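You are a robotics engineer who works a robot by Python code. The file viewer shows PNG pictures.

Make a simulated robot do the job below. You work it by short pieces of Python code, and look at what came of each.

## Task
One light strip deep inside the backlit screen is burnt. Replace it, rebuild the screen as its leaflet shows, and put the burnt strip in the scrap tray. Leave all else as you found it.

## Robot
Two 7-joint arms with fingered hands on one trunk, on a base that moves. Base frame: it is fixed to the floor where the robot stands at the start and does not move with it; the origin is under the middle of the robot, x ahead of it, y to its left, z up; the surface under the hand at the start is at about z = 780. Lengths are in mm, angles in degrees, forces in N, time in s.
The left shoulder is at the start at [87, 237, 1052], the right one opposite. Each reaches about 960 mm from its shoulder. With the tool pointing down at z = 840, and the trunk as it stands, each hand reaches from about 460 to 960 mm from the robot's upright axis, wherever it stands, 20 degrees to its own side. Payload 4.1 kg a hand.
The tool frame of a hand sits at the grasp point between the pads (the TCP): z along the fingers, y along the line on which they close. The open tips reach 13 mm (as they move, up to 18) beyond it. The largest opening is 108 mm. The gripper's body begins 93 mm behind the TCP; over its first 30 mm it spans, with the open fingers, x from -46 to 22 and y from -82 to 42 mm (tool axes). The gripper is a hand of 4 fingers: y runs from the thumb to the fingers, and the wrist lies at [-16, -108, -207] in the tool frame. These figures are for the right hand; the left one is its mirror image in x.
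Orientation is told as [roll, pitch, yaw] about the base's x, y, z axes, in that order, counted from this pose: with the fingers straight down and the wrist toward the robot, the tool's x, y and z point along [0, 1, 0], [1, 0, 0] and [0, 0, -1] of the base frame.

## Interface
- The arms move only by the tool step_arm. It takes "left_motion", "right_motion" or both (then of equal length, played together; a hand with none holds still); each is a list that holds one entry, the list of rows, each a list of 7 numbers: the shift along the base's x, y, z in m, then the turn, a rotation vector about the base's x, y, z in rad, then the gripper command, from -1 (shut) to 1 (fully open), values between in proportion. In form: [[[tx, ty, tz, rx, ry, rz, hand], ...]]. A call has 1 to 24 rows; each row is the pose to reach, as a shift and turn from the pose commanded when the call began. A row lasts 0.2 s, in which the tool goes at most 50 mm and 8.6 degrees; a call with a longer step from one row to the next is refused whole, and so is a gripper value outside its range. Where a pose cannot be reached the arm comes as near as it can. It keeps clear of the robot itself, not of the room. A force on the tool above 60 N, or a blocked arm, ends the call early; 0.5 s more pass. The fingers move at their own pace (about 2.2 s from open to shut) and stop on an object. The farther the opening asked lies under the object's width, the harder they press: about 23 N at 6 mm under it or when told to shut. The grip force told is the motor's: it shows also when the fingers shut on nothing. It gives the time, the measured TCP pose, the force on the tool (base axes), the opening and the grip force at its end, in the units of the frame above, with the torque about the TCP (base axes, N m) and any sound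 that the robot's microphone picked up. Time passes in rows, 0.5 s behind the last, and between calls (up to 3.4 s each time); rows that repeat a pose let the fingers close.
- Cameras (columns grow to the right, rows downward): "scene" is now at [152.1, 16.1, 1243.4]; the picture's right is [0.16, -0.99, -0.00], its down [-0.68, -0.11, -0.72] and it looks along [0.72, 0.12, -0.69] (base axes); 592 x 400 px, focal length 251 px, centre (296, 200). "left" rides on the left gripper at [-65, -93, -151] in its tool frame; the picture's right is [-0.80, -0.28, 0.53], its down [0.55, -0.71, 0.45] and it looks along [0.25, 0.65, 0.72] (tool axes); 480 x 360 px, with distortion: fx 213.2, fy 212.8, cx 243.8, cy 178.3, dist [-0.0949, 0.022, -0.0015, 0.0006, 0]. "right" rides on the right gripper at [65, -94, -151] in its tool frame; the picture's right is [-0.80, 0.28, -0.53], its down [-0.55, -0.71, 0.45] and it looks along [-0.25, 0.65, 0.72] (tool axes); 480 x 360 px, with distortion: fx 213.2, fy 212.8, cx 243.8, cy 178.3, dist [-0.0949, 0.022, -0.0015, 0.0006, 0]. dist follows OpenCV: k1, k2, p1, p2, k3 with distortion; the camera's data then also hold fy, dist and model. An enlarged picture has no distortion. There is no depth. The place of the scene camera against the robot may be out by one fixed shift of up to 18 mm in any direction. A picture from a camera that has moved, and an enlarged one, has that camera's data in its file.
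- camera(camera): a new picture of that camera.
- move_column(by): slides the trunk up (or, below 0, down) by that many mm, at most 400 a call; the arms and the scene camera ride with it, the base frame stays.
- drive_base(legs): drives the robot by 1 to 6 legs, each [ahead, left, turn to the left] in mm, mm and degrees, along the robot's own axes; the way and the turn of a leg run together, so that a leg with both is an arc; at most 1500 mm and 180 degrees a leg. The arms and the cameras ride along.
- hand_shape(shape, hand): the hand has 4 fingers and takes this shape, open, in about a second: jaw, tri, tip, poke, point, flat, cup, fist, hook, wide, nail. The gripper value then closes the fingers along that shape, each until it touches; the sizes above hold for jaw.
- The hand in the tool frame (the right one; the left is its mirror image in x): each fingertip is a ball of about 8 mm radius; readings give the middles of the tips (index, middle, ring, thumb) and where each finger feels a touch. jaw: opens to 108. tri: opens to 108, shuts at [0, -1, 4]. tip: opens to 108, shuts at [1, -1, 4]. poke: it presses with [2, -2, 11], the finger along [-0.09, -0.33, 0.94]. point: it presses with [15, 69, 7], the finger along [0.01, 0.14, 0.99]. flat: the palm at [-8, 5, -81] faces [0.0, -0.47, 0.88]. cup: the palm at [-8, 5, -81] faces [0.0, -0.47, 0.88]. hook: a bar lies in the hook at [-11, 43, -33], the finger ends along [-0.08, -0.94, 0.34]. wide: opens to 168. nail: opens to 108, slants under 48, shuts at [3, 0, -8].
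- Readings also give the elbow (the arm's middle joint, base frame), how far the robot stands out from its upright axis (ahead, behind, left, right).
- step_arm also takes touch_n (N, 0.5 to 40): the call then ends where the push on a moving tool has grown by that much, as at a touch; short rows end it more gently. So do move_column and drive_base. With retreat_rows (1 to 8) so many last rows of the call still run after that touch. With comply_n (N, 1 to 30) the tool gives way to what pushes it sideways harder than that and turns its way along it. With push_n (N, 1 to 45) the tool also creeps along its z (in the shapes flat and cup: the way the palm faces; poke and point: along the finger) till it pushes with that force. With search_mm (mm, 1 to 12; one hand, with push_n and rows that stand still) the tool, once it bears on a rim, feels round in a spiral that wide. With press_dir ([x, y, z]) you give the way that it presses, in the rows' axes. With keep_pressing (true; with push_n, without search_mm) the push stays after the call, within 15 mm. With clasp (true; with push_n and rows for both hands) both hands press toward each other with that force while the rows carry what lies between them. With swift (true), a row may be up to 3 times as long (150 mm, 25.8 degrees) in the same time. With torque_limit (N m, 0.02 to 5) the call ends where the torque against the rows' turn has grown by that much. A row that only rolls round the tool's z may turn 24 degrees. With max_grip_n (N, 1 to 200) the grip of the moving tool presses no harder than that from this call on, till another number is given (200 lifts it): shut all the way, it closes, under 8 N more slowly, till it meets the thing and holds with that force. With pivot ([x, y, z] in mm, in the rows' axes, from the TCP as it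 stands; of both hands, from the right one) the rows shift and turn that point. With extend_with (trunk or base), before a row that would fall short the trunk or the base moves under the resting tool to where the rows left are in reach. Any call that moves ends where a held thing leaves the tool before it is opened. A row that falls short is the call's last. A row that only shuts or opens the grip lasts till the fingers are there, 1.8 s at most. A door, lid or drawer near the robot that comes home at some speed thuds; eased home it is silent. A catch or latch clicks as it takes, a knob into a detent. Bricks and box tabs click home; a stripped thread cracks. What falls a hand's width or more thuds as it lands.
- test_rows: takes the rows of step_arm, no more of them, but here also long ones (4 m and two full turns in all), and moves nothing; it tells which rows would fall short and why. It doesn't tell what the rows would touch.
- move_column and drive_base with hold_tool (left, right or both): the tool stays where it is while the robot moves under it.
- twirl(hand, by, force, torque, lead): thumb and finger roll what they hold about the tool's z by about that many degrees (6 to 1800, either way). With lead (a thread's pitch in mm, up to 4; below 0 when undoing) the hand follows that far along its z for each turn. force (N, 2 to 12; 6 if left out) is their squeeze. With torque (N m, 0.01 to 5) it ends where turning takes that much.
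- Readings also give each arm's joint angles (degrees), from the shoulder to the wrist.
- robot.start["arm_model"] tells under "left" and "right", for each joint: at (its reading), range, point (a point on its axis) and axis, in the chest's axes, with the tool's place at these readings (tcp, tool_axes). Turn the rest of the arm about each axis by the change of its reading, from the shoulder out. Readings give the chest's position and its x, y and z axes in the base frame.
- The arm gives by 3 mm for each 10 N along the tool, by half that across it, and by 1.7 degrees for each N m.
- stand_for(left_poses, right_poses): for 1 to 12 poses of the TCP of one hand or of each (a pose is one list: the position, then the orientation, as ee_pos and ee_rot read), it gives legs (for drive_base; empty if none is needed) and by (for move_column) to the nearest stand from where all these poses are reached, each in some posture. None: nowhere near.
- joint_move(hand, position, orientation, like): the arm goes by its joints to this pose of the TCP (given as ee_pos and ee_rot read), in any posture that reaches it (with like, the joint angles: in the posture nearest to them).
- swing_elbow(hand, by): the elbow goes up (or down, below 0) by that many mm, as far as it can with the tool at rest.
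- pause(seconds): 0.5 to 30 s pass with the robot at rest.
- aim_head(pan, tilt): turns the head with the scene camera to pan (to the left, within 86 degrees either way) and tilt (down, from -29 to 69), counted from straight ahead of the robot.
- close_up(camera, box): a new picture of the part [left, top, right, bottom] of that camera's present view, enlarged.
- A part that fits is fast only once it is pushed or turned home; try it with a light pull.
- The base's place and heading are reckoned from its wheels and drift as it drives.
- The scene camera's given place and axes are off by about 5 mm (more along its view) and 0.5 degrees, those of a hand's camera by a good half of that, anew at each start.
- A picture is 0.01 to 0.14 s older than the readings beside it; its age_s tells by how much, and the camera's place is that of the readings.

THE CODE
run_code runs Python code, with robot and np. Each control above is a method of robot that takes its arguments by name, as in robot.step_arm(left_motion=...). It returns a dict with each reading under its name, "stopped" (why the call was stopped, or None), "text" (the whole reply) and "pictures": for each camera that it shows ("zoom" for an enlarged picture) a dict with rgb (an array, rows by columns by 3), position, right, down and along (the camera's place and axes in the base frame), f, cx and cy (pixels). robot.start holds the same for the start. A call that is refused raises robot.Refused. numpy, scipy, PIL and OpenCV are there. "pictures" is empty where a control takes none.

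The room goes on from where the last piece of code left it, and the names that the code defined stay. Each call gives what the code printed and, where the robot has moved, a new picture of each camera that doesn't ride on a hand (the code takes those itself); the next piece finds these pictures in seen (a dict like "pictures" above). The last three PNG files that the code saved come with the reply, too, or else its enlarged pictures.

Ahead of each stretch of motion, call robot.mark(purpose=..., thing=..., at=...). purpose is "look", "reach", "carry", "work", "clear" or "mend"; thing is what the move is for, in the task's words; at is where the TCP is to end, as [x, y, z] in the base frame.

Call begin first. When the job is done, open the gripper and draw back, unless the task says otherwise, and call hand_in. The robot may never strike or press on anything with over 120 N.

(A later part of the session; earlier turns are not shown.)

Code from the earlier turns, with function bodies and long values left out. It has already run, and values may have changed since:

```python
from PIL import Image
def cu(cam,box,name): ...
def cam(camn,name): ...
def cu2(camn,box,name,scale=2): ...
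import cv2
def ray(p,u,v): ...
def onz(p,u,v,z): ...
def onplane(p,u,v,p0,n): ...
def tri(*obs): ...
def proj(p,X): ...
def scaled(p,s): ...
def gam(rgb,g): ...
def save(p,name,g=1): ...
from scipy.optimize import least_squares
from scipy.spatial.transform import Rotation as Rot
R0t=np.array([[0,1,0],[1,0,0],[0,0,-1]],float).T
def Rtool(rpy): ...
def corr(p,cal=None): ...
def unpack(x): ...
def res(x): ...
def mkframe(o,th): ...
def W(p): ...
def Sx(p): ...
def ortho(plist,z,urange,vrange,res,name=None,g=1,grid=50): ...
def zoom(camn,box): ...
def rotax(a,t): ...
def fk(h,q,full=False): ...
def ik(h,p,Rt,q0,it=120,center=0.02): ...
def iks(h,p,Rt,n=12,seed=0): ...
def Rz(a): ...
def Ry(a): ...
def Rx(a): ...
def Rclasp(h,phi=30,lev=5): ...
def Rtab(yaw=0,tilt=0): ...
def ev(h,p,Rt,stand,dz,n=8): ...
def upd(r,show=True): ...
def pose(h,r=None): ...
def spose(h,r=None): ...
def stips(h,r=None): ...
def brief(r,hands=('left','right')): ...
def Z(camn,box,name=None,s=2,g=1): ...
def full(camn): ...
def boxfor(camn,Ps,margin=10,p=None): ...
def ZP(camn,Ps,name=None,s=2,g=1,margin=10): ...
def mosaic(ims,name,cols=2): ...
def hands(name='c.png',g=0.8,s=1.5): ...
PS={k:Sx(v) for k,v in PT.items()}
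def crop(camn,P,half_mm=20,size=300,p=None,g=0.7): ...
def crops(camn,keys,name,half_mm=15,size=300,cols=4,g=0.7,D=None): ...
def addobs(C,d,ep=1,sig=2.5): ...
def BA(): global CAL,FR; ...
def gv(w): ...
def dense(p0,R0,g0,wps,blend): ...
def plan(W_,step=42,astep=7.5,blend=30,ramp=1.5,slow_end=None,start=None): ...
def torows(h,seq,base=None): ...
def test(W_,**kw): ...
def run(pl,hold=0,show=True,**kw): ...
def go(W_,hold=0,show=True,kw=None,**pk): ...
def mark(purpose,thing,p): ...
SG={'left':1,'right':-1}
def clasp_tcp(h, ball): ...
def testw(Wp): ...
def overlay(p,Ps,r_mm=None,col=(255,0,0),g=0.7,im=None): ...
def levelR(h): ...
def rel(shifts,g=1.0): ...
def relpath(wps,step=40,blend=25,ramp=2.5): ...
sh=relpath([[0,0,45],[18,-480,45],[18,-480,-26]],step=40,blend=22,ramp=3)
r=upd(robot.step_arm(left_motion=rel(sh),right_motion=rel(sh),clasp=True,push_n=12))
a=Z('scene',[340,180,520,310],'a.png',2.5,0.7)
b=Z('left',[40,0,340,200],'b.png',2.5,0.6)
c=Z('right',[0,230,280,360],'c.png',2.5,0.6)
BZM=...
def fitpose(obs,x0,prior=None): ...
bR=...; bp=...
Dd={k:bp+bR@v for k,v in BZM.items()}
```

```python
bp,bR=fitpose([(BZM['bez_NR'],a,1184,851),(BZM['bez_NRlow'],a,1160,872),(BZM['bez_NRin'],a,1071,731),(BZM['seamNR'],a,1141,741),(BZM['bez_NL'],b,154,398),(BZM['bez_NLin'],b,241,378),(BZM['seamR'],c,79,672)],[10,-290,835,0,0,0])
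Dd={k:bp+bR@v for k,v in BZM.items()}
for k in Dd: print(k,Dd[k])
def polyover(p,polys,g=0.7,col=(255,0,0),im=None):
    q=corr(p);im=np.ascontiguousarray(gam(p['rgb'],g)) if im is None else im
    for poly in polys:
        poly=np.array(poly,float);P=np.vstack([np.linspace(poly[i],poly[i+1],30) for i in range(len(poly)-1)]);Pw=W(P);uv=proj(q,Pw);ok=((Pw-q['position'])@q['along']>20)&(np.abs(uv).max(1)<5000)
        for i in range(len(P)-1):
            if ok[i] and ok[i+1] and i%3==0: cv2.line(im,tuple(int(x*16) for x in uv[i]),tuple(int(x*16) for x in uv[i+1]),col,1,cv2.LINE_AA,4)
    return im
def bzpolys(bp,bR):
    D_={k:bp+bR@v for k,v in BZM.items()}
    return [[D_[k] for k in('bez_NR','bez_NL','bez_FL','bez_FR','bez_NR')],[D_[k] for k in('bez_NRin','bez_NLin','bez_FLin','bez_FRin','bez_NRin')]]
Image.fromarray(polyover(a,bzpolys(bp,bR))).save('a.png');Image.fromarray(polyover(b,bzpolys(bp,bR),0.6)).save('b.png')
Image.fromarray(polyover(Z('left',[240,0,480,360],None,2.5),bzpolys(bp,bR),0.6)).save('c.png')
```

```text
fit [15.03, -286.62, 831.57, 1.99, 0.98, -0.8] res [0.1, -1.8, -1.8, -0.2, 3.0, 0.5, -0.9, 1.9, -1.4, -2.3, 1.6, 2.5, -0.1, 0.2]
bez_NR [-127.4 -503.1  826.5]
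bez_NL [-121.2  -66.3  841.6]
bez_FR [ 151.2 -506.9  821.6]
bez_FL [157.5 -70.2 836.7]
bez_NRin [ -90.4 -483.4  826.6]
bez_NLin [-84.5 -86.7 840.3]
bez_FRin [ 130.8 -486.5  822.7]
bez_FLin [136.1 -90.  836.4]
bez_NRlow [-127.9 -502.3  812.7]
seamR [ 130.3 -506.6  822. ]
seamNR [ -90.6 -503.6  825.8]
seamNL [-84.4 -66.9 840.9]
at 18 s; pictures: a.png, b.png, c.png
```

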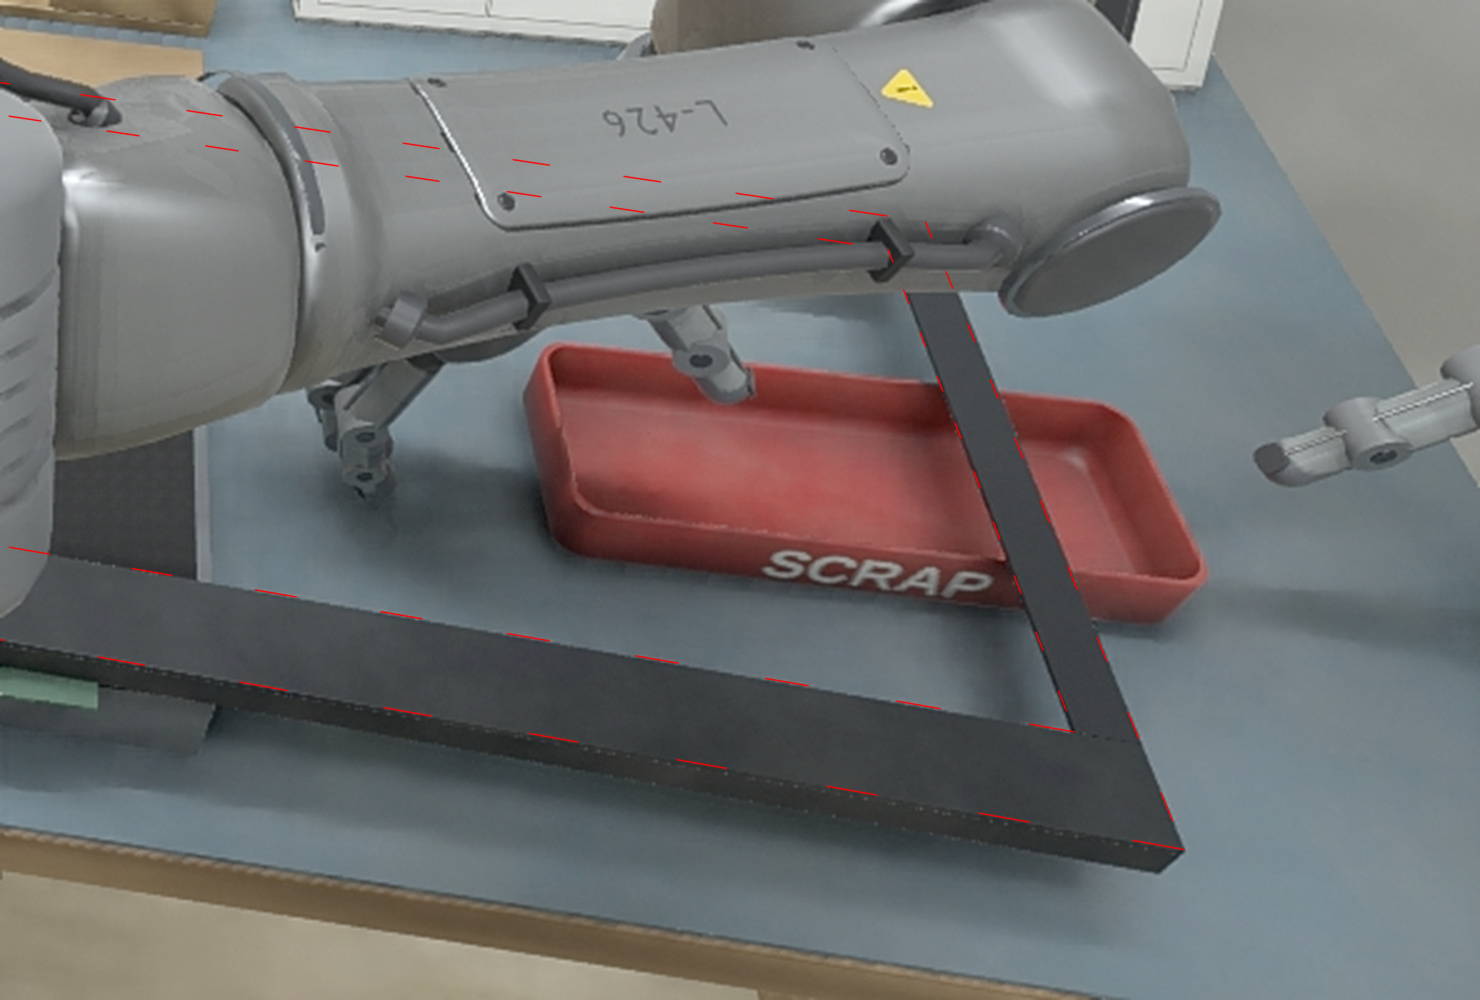

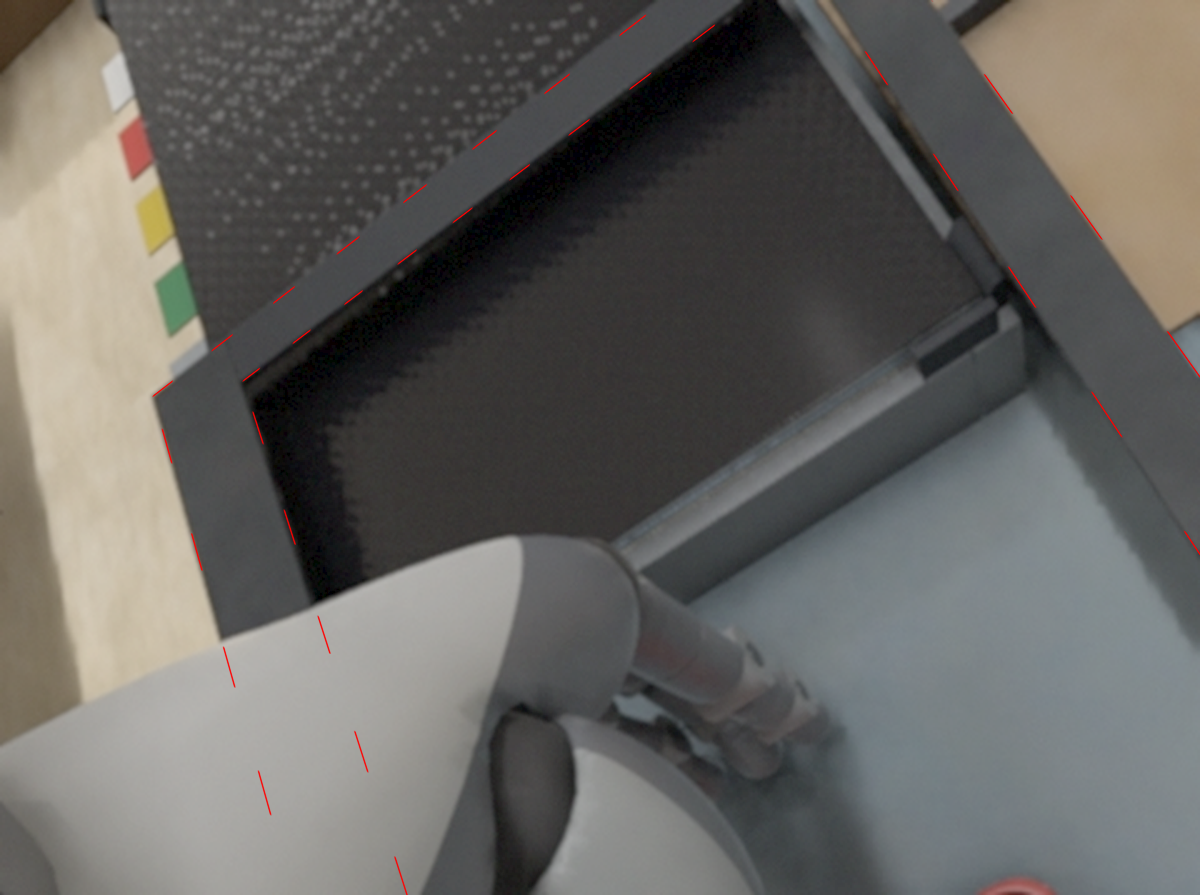

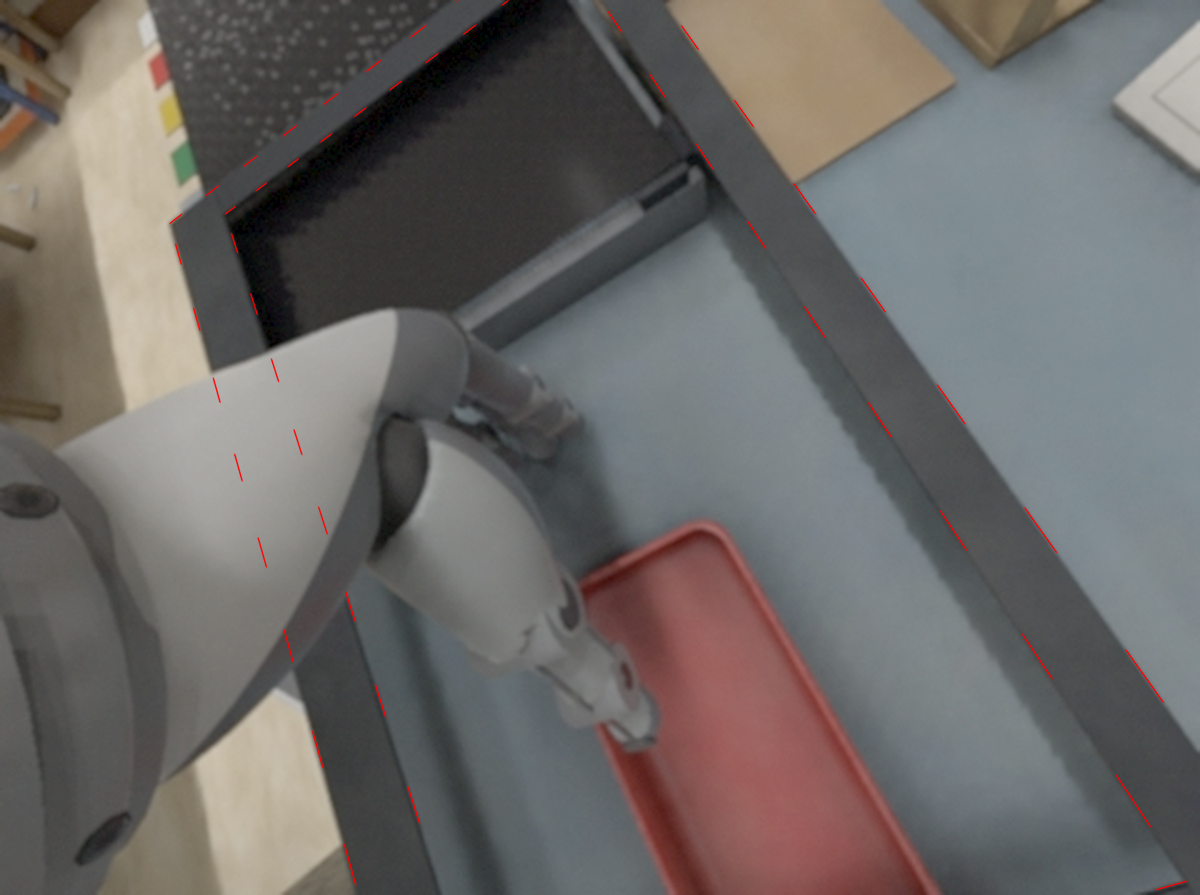

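```python
RCH=bR@Rx(5)@R0t
chin=bp+bR@np.array([-121,4,-5.3])   # middle of the front rail, at finger-ball height
tcp_ch=chin-RCH@np.array([0,0,3.3])
pl_,Rl_=spose('left');pr_,Rr_=spose('right')
Wp={'left':[(pl_+[0,10,95],Rl_,1.0),([20,120,975],Rz(15)@R0t,1.0),([10,190,975],R0t,1.0)],
    'right':[(pr_+[0,0,75],Rr_,1.0),(tcp_ch+[0,0,70],RCH,gv(70)),(tcp_ch+[0,0,22],RCH,gv(66))]}
r=test(Wp)
mark("mend","bezel of the screen",tcp_ch)
r=go(Wp,blend=35)
print(stips('right'),tcp_ch)
l,rr=hands()
a=Z('scene',[188,170,380,290],'a.png',2.5,0.7)
```

```text
18 rows: every row is in reach
left fingertips at the last pose, as now bent (base frame): [[632.0, 286.0, 972.0], [627.0, 304.0, 972.0], [622.0, 322.0, 975.0], [512.0, 264.0, 974.0]]
right fingertips at the last pose, as now bent (base frame): [[661.0, -182.0, 852.0], [668.0, -199.0, 849.0], [673.0, -217.0, 849.0], [549.0, -232.0, 853.0]]
t 22.4 stopped: None
  left S [  9.6 191.4 977.5] F [ 0.  -0.2  0. ] T [0.01, -0.01, -0.03] open 105.5 grip 0.0 q [79, 80, -91, 124, 49, -56, 79]
  right S [-105.  -279.2  854.5] F [ 0.9 -0.2 -0.1] T [0.01, 0.02, -0.01] open 66.2 grip 0.2 q [56, 63, -65, 124, -139, 71, -97]
   left joints allow a turn about the tool's z of [220.0, -110.0]
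   right joints allow a turn about the tool's z of [310.0, -40.0]
   err left [-0.4  1.4  2.5] [0.1, 0.1, 0.24]
   err right [0.9 2.  0.7] [-0.08, 0.3, -0.18]
[[ -63.9 -271.   850.4]
 [ -64.8 -289.   847.7]
 [ -64.8 -308.2  850.5]
 [-146.  -282.3  852.1]] [-105.9 -281.2  831.8]
at 22 s; pictures: scene, c.png, a.png
```

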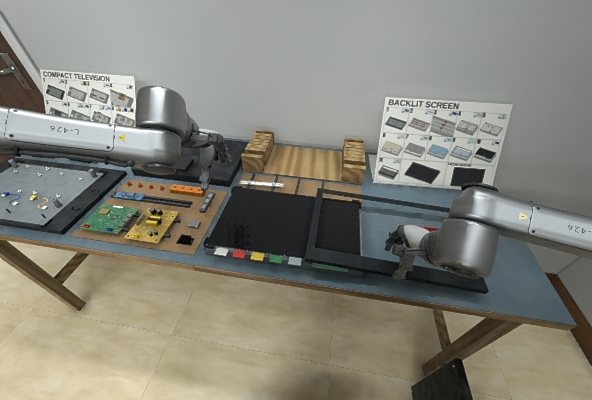

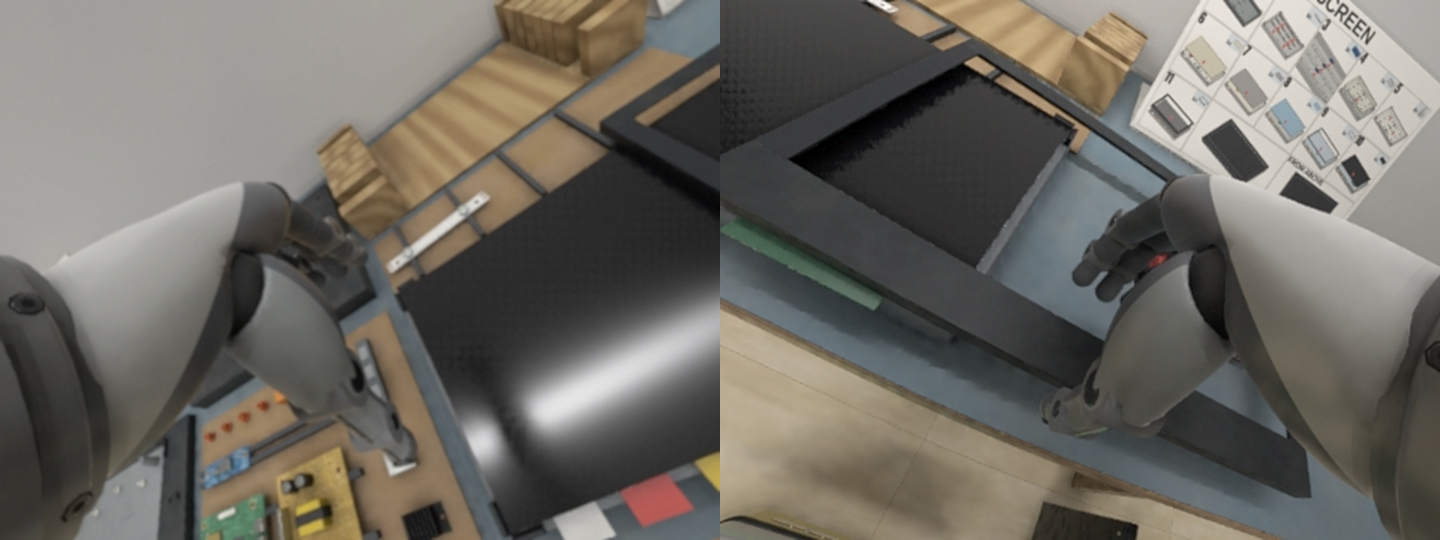

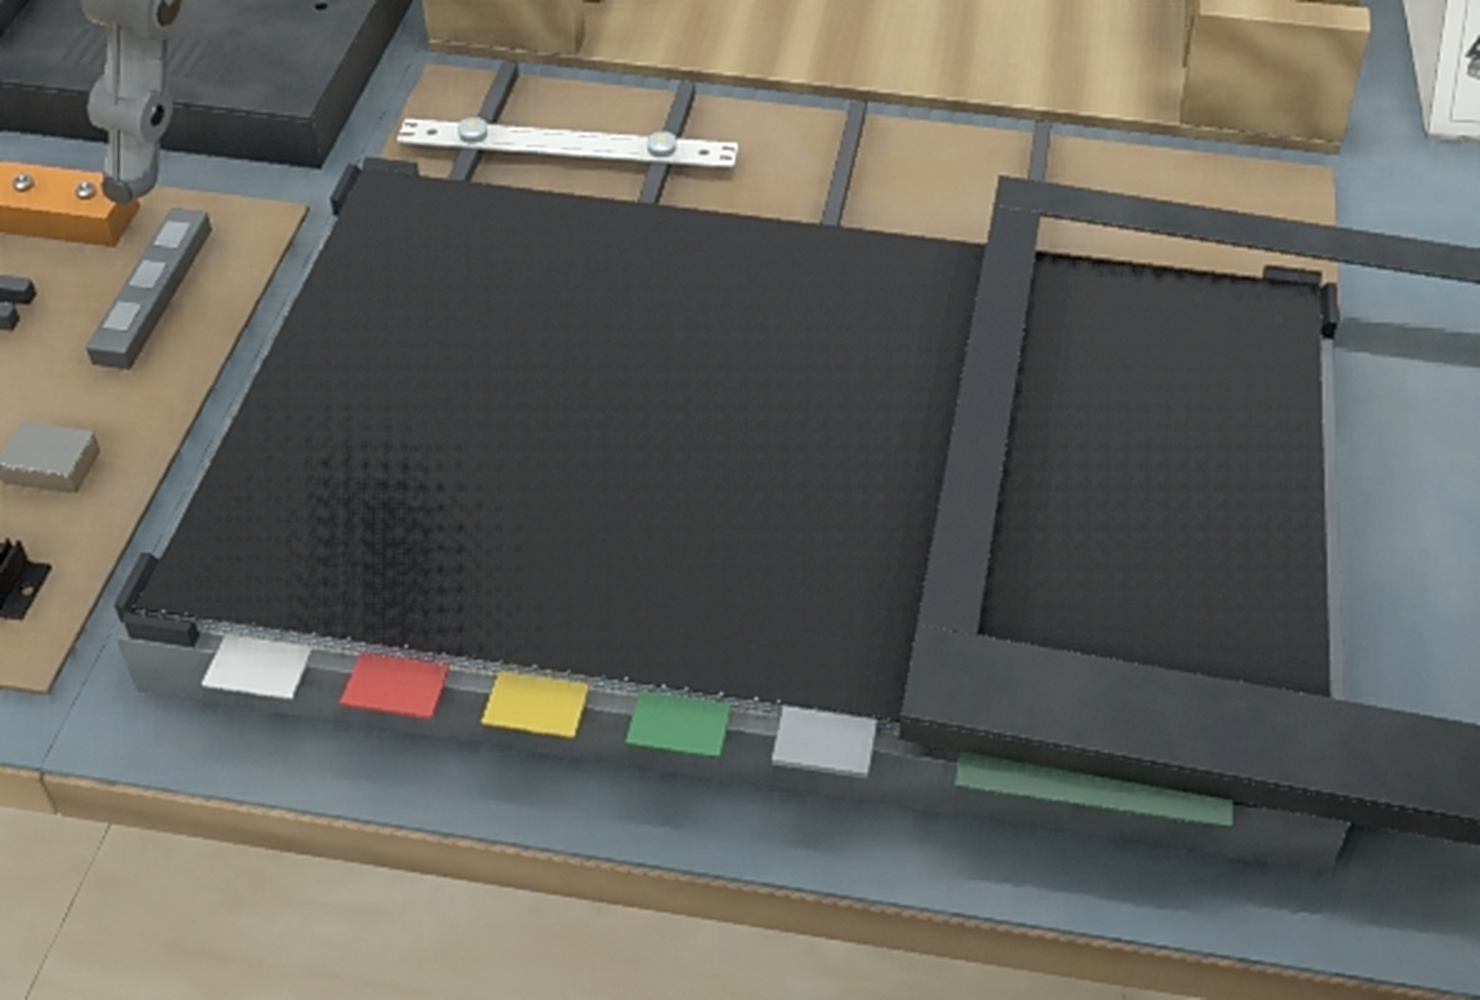

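```python
Dd={k:bp+bR@v for k,v in BZM.items()}
ks=['bez_FL','bez_FLin','bez_NL','bez_NLin','bez_NR','bez_NRin']
CS=crops('scene',ks,'a.png',D=Dd,half_mm=10,cols=3,g=0.6);CL=crops('left',ks,'b.png',D=Dd,half_mm=10,cols=3,g=0.6);CR=crops('right',ks,'c.png',D=Dd,half_mm=10,cols=3,g=0.6)
```

```text
at 22 s; pictures: a.png, b.png, c.png
```

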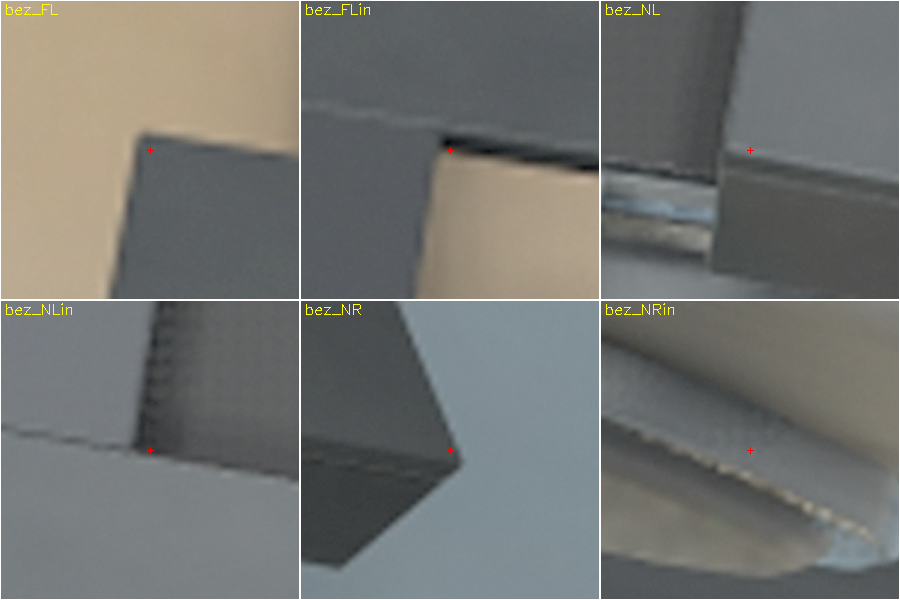

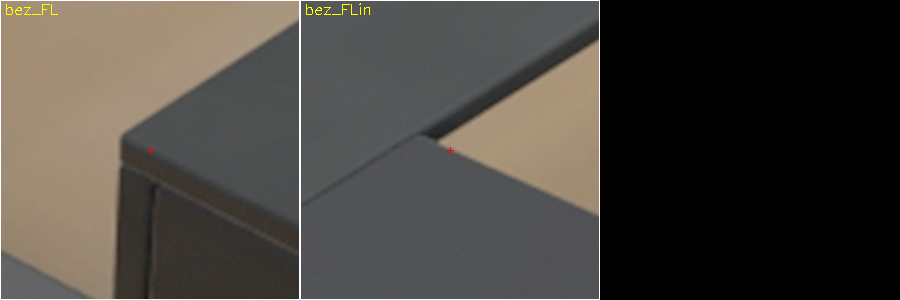

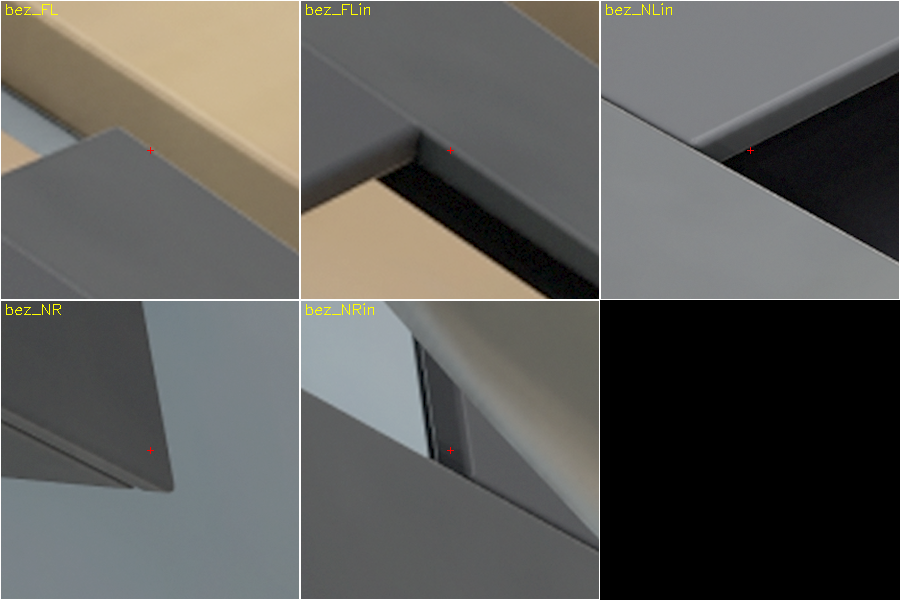

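```python
def ob(C,d,M_): return [(M_[k],C[k],u-C[k]['off'][0],v-C[k]['off'][1]) for k,(u,v) in d.items()]
obs=ob(CS,dict(bez_FL=(139,132),bez_FLin=(440,132),bez_NL=(721,146),bez_NLin=(134,450),bez_NR=(462,461)),BZM)+ob(CL,dict(bez_FL=(122,135),bez_FLin=(419,133)),BZM)+ob(CR,dict(bez_FL=(115,126),bez_FLin=(418,128),bez_NLin=(694,146),bez_NR=(174,489),bez_NRin=(468,476)),BZM)
bp,bR=fitpose(obs,[15,-286,831,2,1,-0.8])
RCH=bR@Rx(3)@R0t
chin=bp+bR@np.array([-121,4,-5.5])
tcp_ch=chin-RCH@np.array([0,0,3.5])
r=go({'right':[(tcp_ch,RCH,gv(50))]},step=10,ramp=1)
print((stips('right')-bp)@bR)
p_,R_=spose('right')
r=run({'right':[(tcp_ch,RCH,-1.0)]},hold=2)
print((stips('right')-bp)@bR)
a=ZP('right',[chin],'a.png',2,0.6,70)
```

```text
fit [13.63, -284.92, 833.73, 1.62, 0.67, -1.04] res [-5.0, 4.0, -7.0, 4.9, -6.8, 5.5, -17.1, -0.2, -12.1, -4.4, 17.7, 12.0, 22.5, 14.9, 18.6, -8.5, 14.3, -9.8, 12.3, -13.1, 1.0, -4.5, 4.0, -4.9]
t 23.6 stopped: None
  right S [-107.7 -279.7  833.6] F [ 0.1 -0.1 -0.4] T [-0.01, 0.0, -0.03] open 50.8 grip 0.1 q [55, 61, -67, 124, -143, 73, -97]
   right joints allow a turn about the tool's z of [310.0, -50.0]
   err right [-0.4 -0.8  0.3] [0.29, -0.09, -0.23]
[[ -88.9   10.8   -5.5]
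 [ -88.2   -7.2   -7.2]
 [ -88.8  -24.1   -3.4]
 [-154.6   -0.9   -4.7]]
t 24.6 stopped: None
  right S [-107.4 -278.2  834.3] F [ 0.2 -0.3  0.5] T [0.02, 0.03, 0.03] open 35.1 grip 13.0 q [55, 61, -67, 124, -143, 73, -97]
   left_mean force [0.02, -0.47, 0.16]
   right_mean force [0.49, 0.02, 0.06]
   right_touch [None, [-9.4, 16.2, 1.5], [-26.2, 16.0, 1.3], [-1.6, -20.6, 2.8]]
   right joints allow a turn about the tool's z of [310.0, -50.0]
   err right [-0.1  0.7  1. ] [-0.11, 0.01, 0.27]
[[ -97.    13.4   -4.8]
 [ -99.1   -4.    -5.2]
 [ -99.   -22.3   -3.1]
 [-149.6    2.8   -3.8]]
at 25 s; pictures: scene, a.png
```

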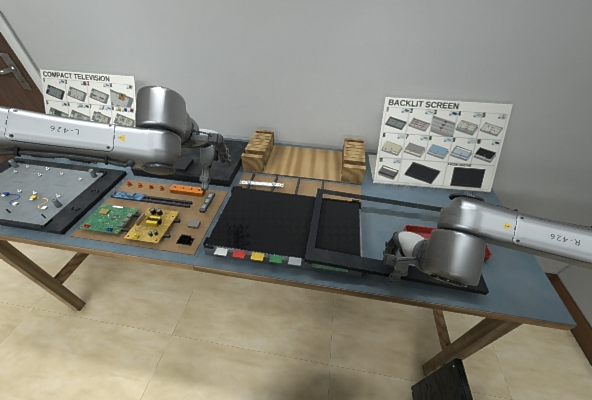

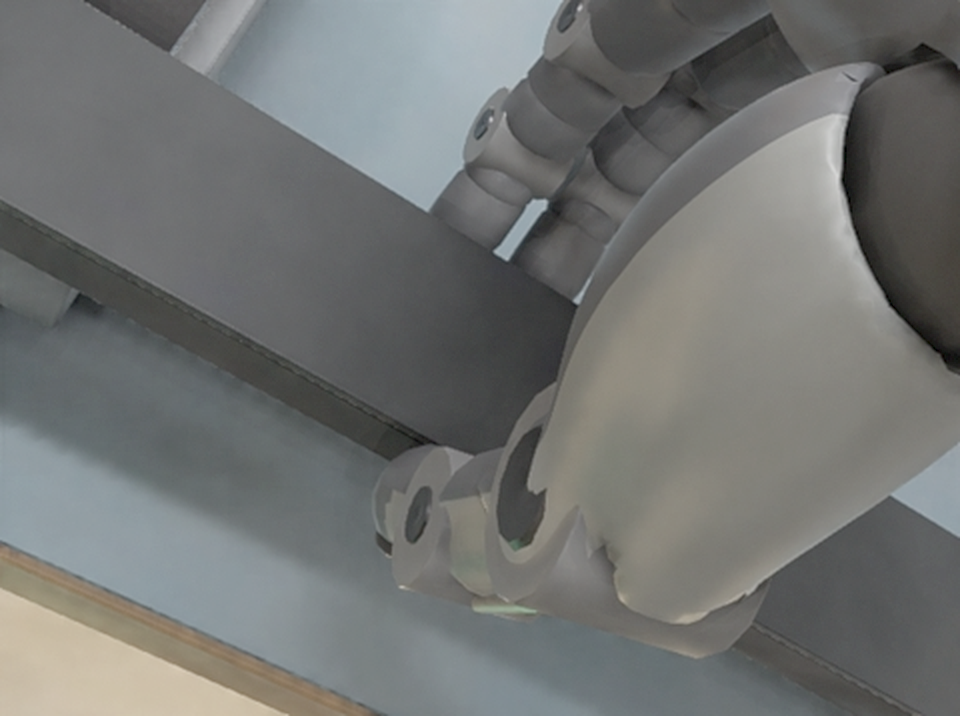

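```python
p_,R_=spose('right')
r=go({'right':[(p_+[0,0,14],R_,-1.0)]},step=3,ramp=2,hold=2)
print(r['right_fingertips'])
a=Z('scene',[290,170,510,310],'a.png',2.3,0.7)
rr=Z('right',[0,0,480,360],'b.png',2,0.6)
```

```text
t 26.9 stopped: None
  right S [-109.5 -279.6  847.4] F [-0.2  0.5 -0.6] T [0.04, 0.09, -0.02] open 10.4 grip 23.0 q [56, 62, -66, 125, -141, 74, -97]
   left_mean force [-0.17, -0.16, 0.04]
   right_mean force [0.21, -0.03, -1.14]
   right_touch [[11.2, 21.0, -38.2], [-11.7, 3.2, -3.6], [-28.0, 5.1, -1.3], [2.6, -7.9, -14.5]]
   right joints allow a turn about the tool's z of [340.0, -50.0]
   err right [-2.  -1.3 -0.9] [0.1, -0.1, -0.1]
[[7.9, 4.0, 2.4], [-11.2, 7.3, 0.8], [-27.2, 12.3, -0.7], [1.8, -5.9, -0.6]]
at 27 s; pictures: scene, a.png, b.png
```

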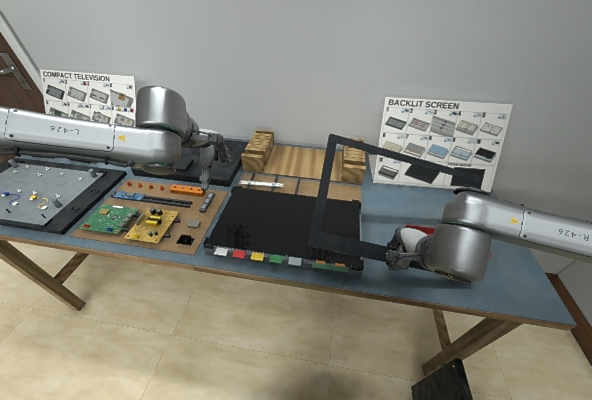

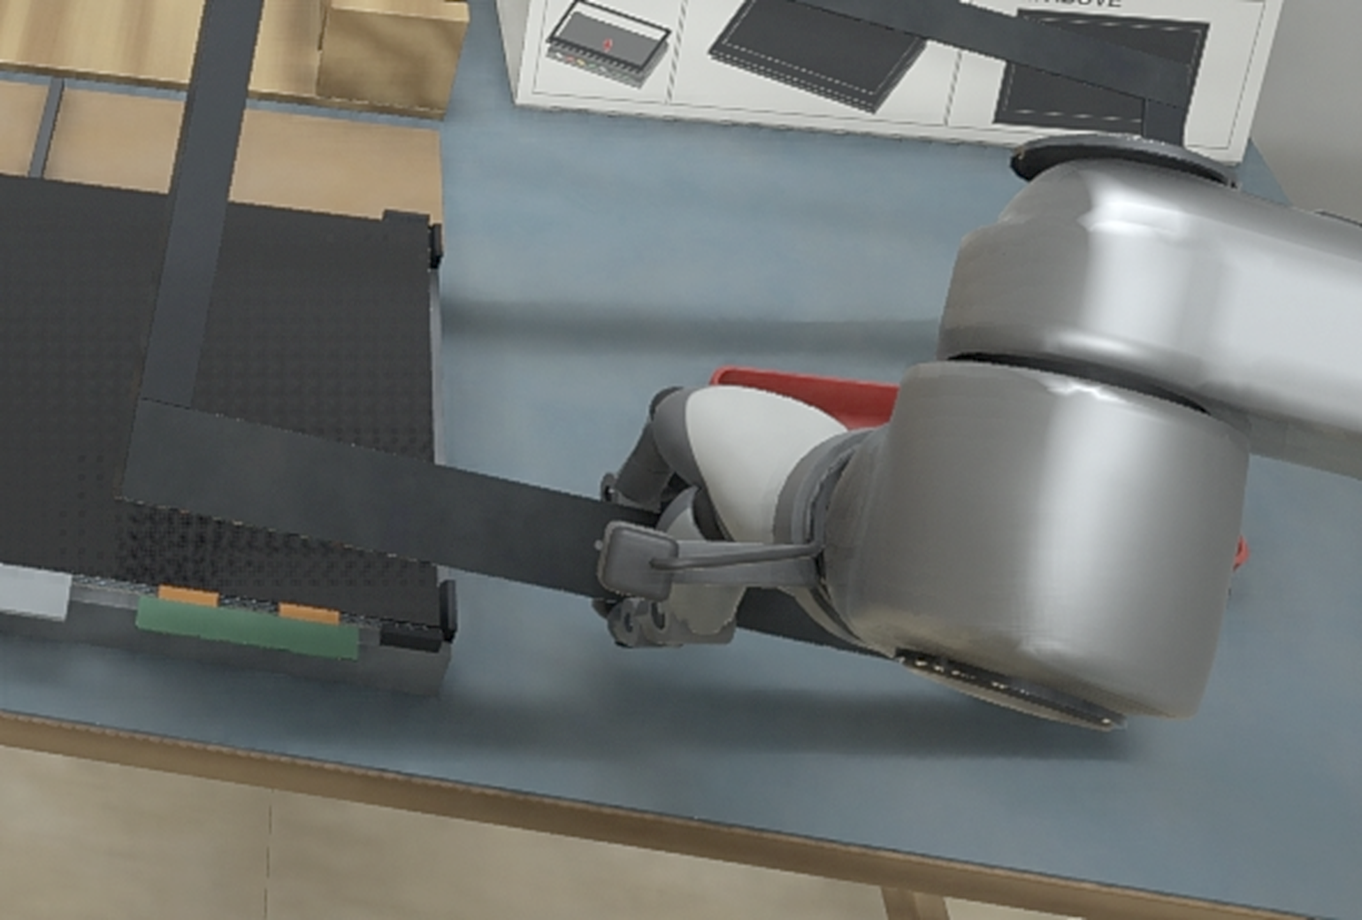

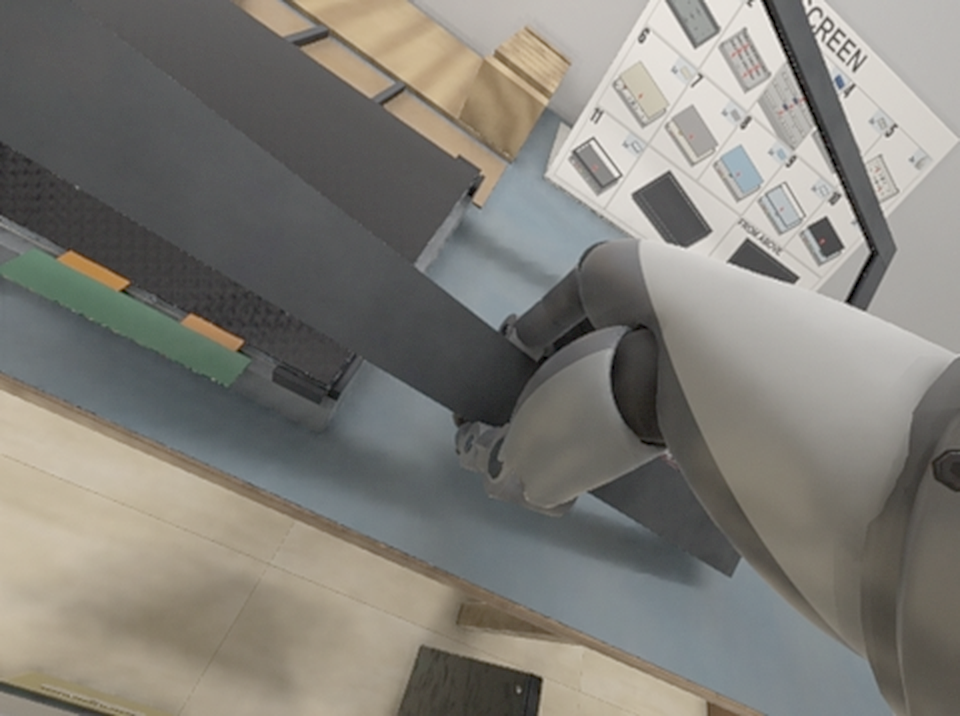

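```python
b=Z('scene',[290,120,510,290],'b.png',2.5,0.7)
l=Z('left',[280,0,480,200],'c.png',2.5,0.7)
```

```text
at 27 s; pictures: b.png, c.png
```

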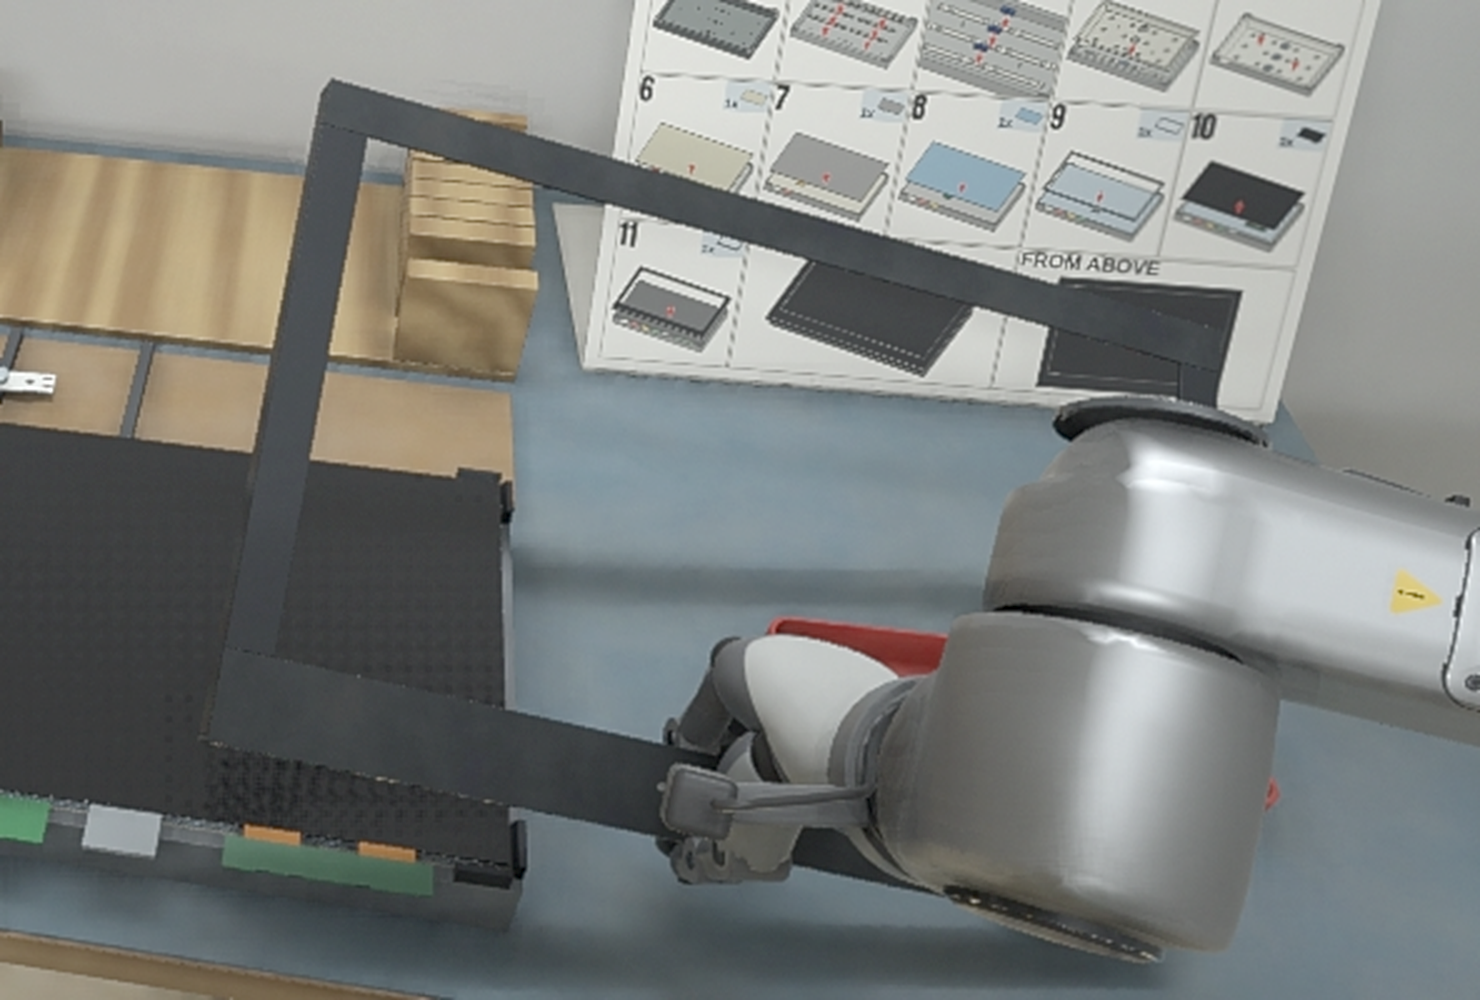

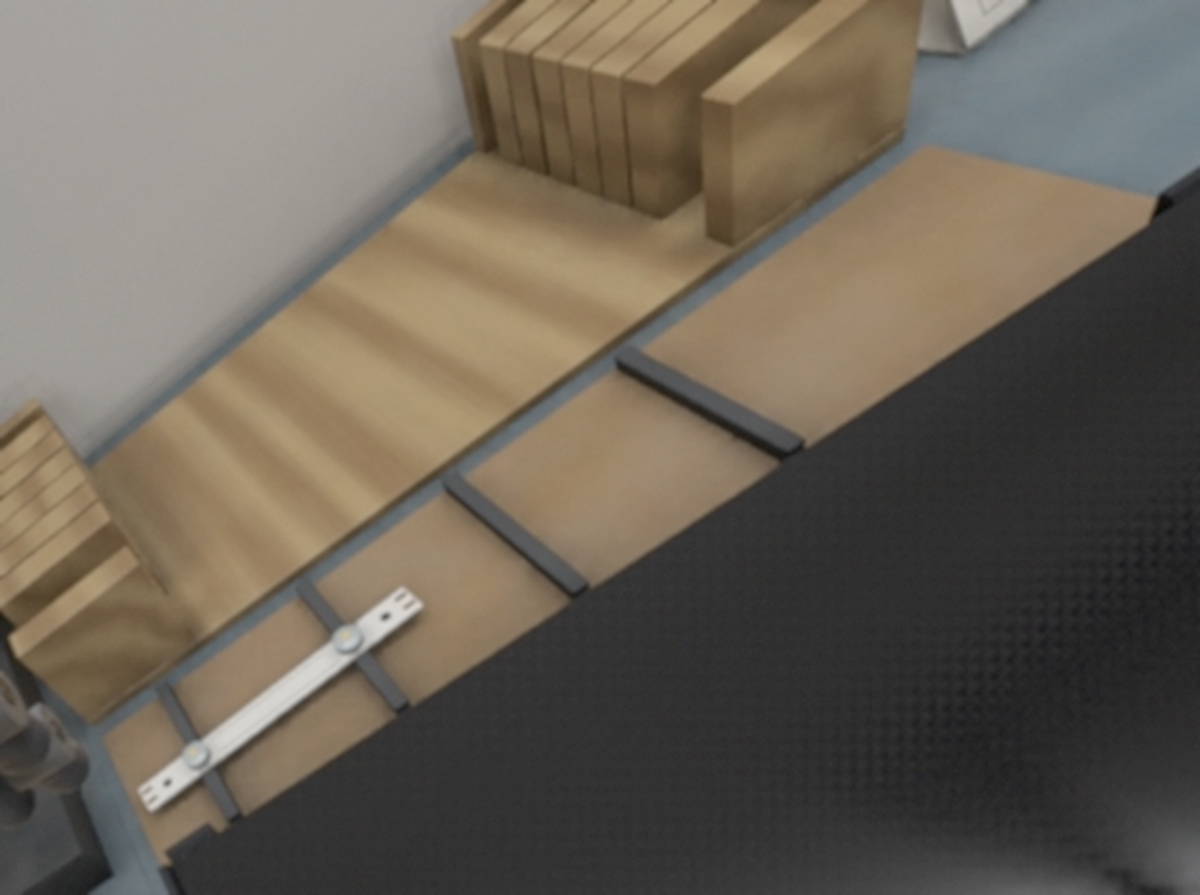

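```python
obs=[(BZM['bez_FL'],b,332,78),(BZM['bez_FLin'],b,367,137),(BZM['bez_NL'],b,209,739),(BZM['bez_NLin'],b,274,657),(BZM['bez_FRin'],b,1178,361),(BZM['bez_NR'],rr,731,575),(BZM['bez_FR'],rr,896,247),(BZM['bez_FRin'],rr,875,250)]
bp,bR=fitpose(obs,[0,-286,930,2,-35,-0.8])
Dd={k:bp+bR@v for k,v in BZM.items()}
for k in Dd: print(k,Dd[k])
print('tips in bezel',(stips('right')-bp)@bR)
p_,R_=spose('right');print('tool axes in bezel',bR.T@R_)
Image.fromarray(polyover(b,bzpolys(bp,bR))).save('a.png');Image.fromarray(polyover(rr,bzpolys(bp,bR),0.6)).save('b.png')
```

```text
fit [0.21, -292.02, 941.81, 16.11, -34.58, 1.76] res [-1.6, 0.3, 0.2, -0.3, -0.0, 1.0, 1.1, -1.5, -1.5, -1.3, -0.6, -0.2, -0.4, 1.3, 2.5, 3.1]
bez_NR [ -90.6 -494.7  808.2]
bez_NL [-138.7  -74.5  918.3]
bez_FR [ 139.1 -509.6  965.4]
bez_FL [  90.9  -89.4 1075.5]
bez_NRin [ -62.5 -477.3  834. ]
bez_NLin [-106.1  -95.6  934.2]
bez_FRin [ 119.8 -489.1  958.8]
bez_FLin [  75.8 -107.6 1058.5]
bez_NRlow [ -83.2 -490.7  797.2]
seamR [ 121.9 -508.4  953.5]
seamNR [ -60.3 -496.6  828.9]
seamNL [-108.4  -76.5  939. ]
tips in bezel [[-142.3    7.1  -22.5]
 [-138.8  -11.7  -19. ]
 [-133.9  -27.7  -17.2]
 [-148.8    2.9  -13.3]]
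tool axes in bezel [[ 0.   0.8 -0.6]
 [ 1.  -0.1 -0.2]
 [-0.2 -0.6 -0.8]]
at 27 s; pictures: a.png, b.png
```

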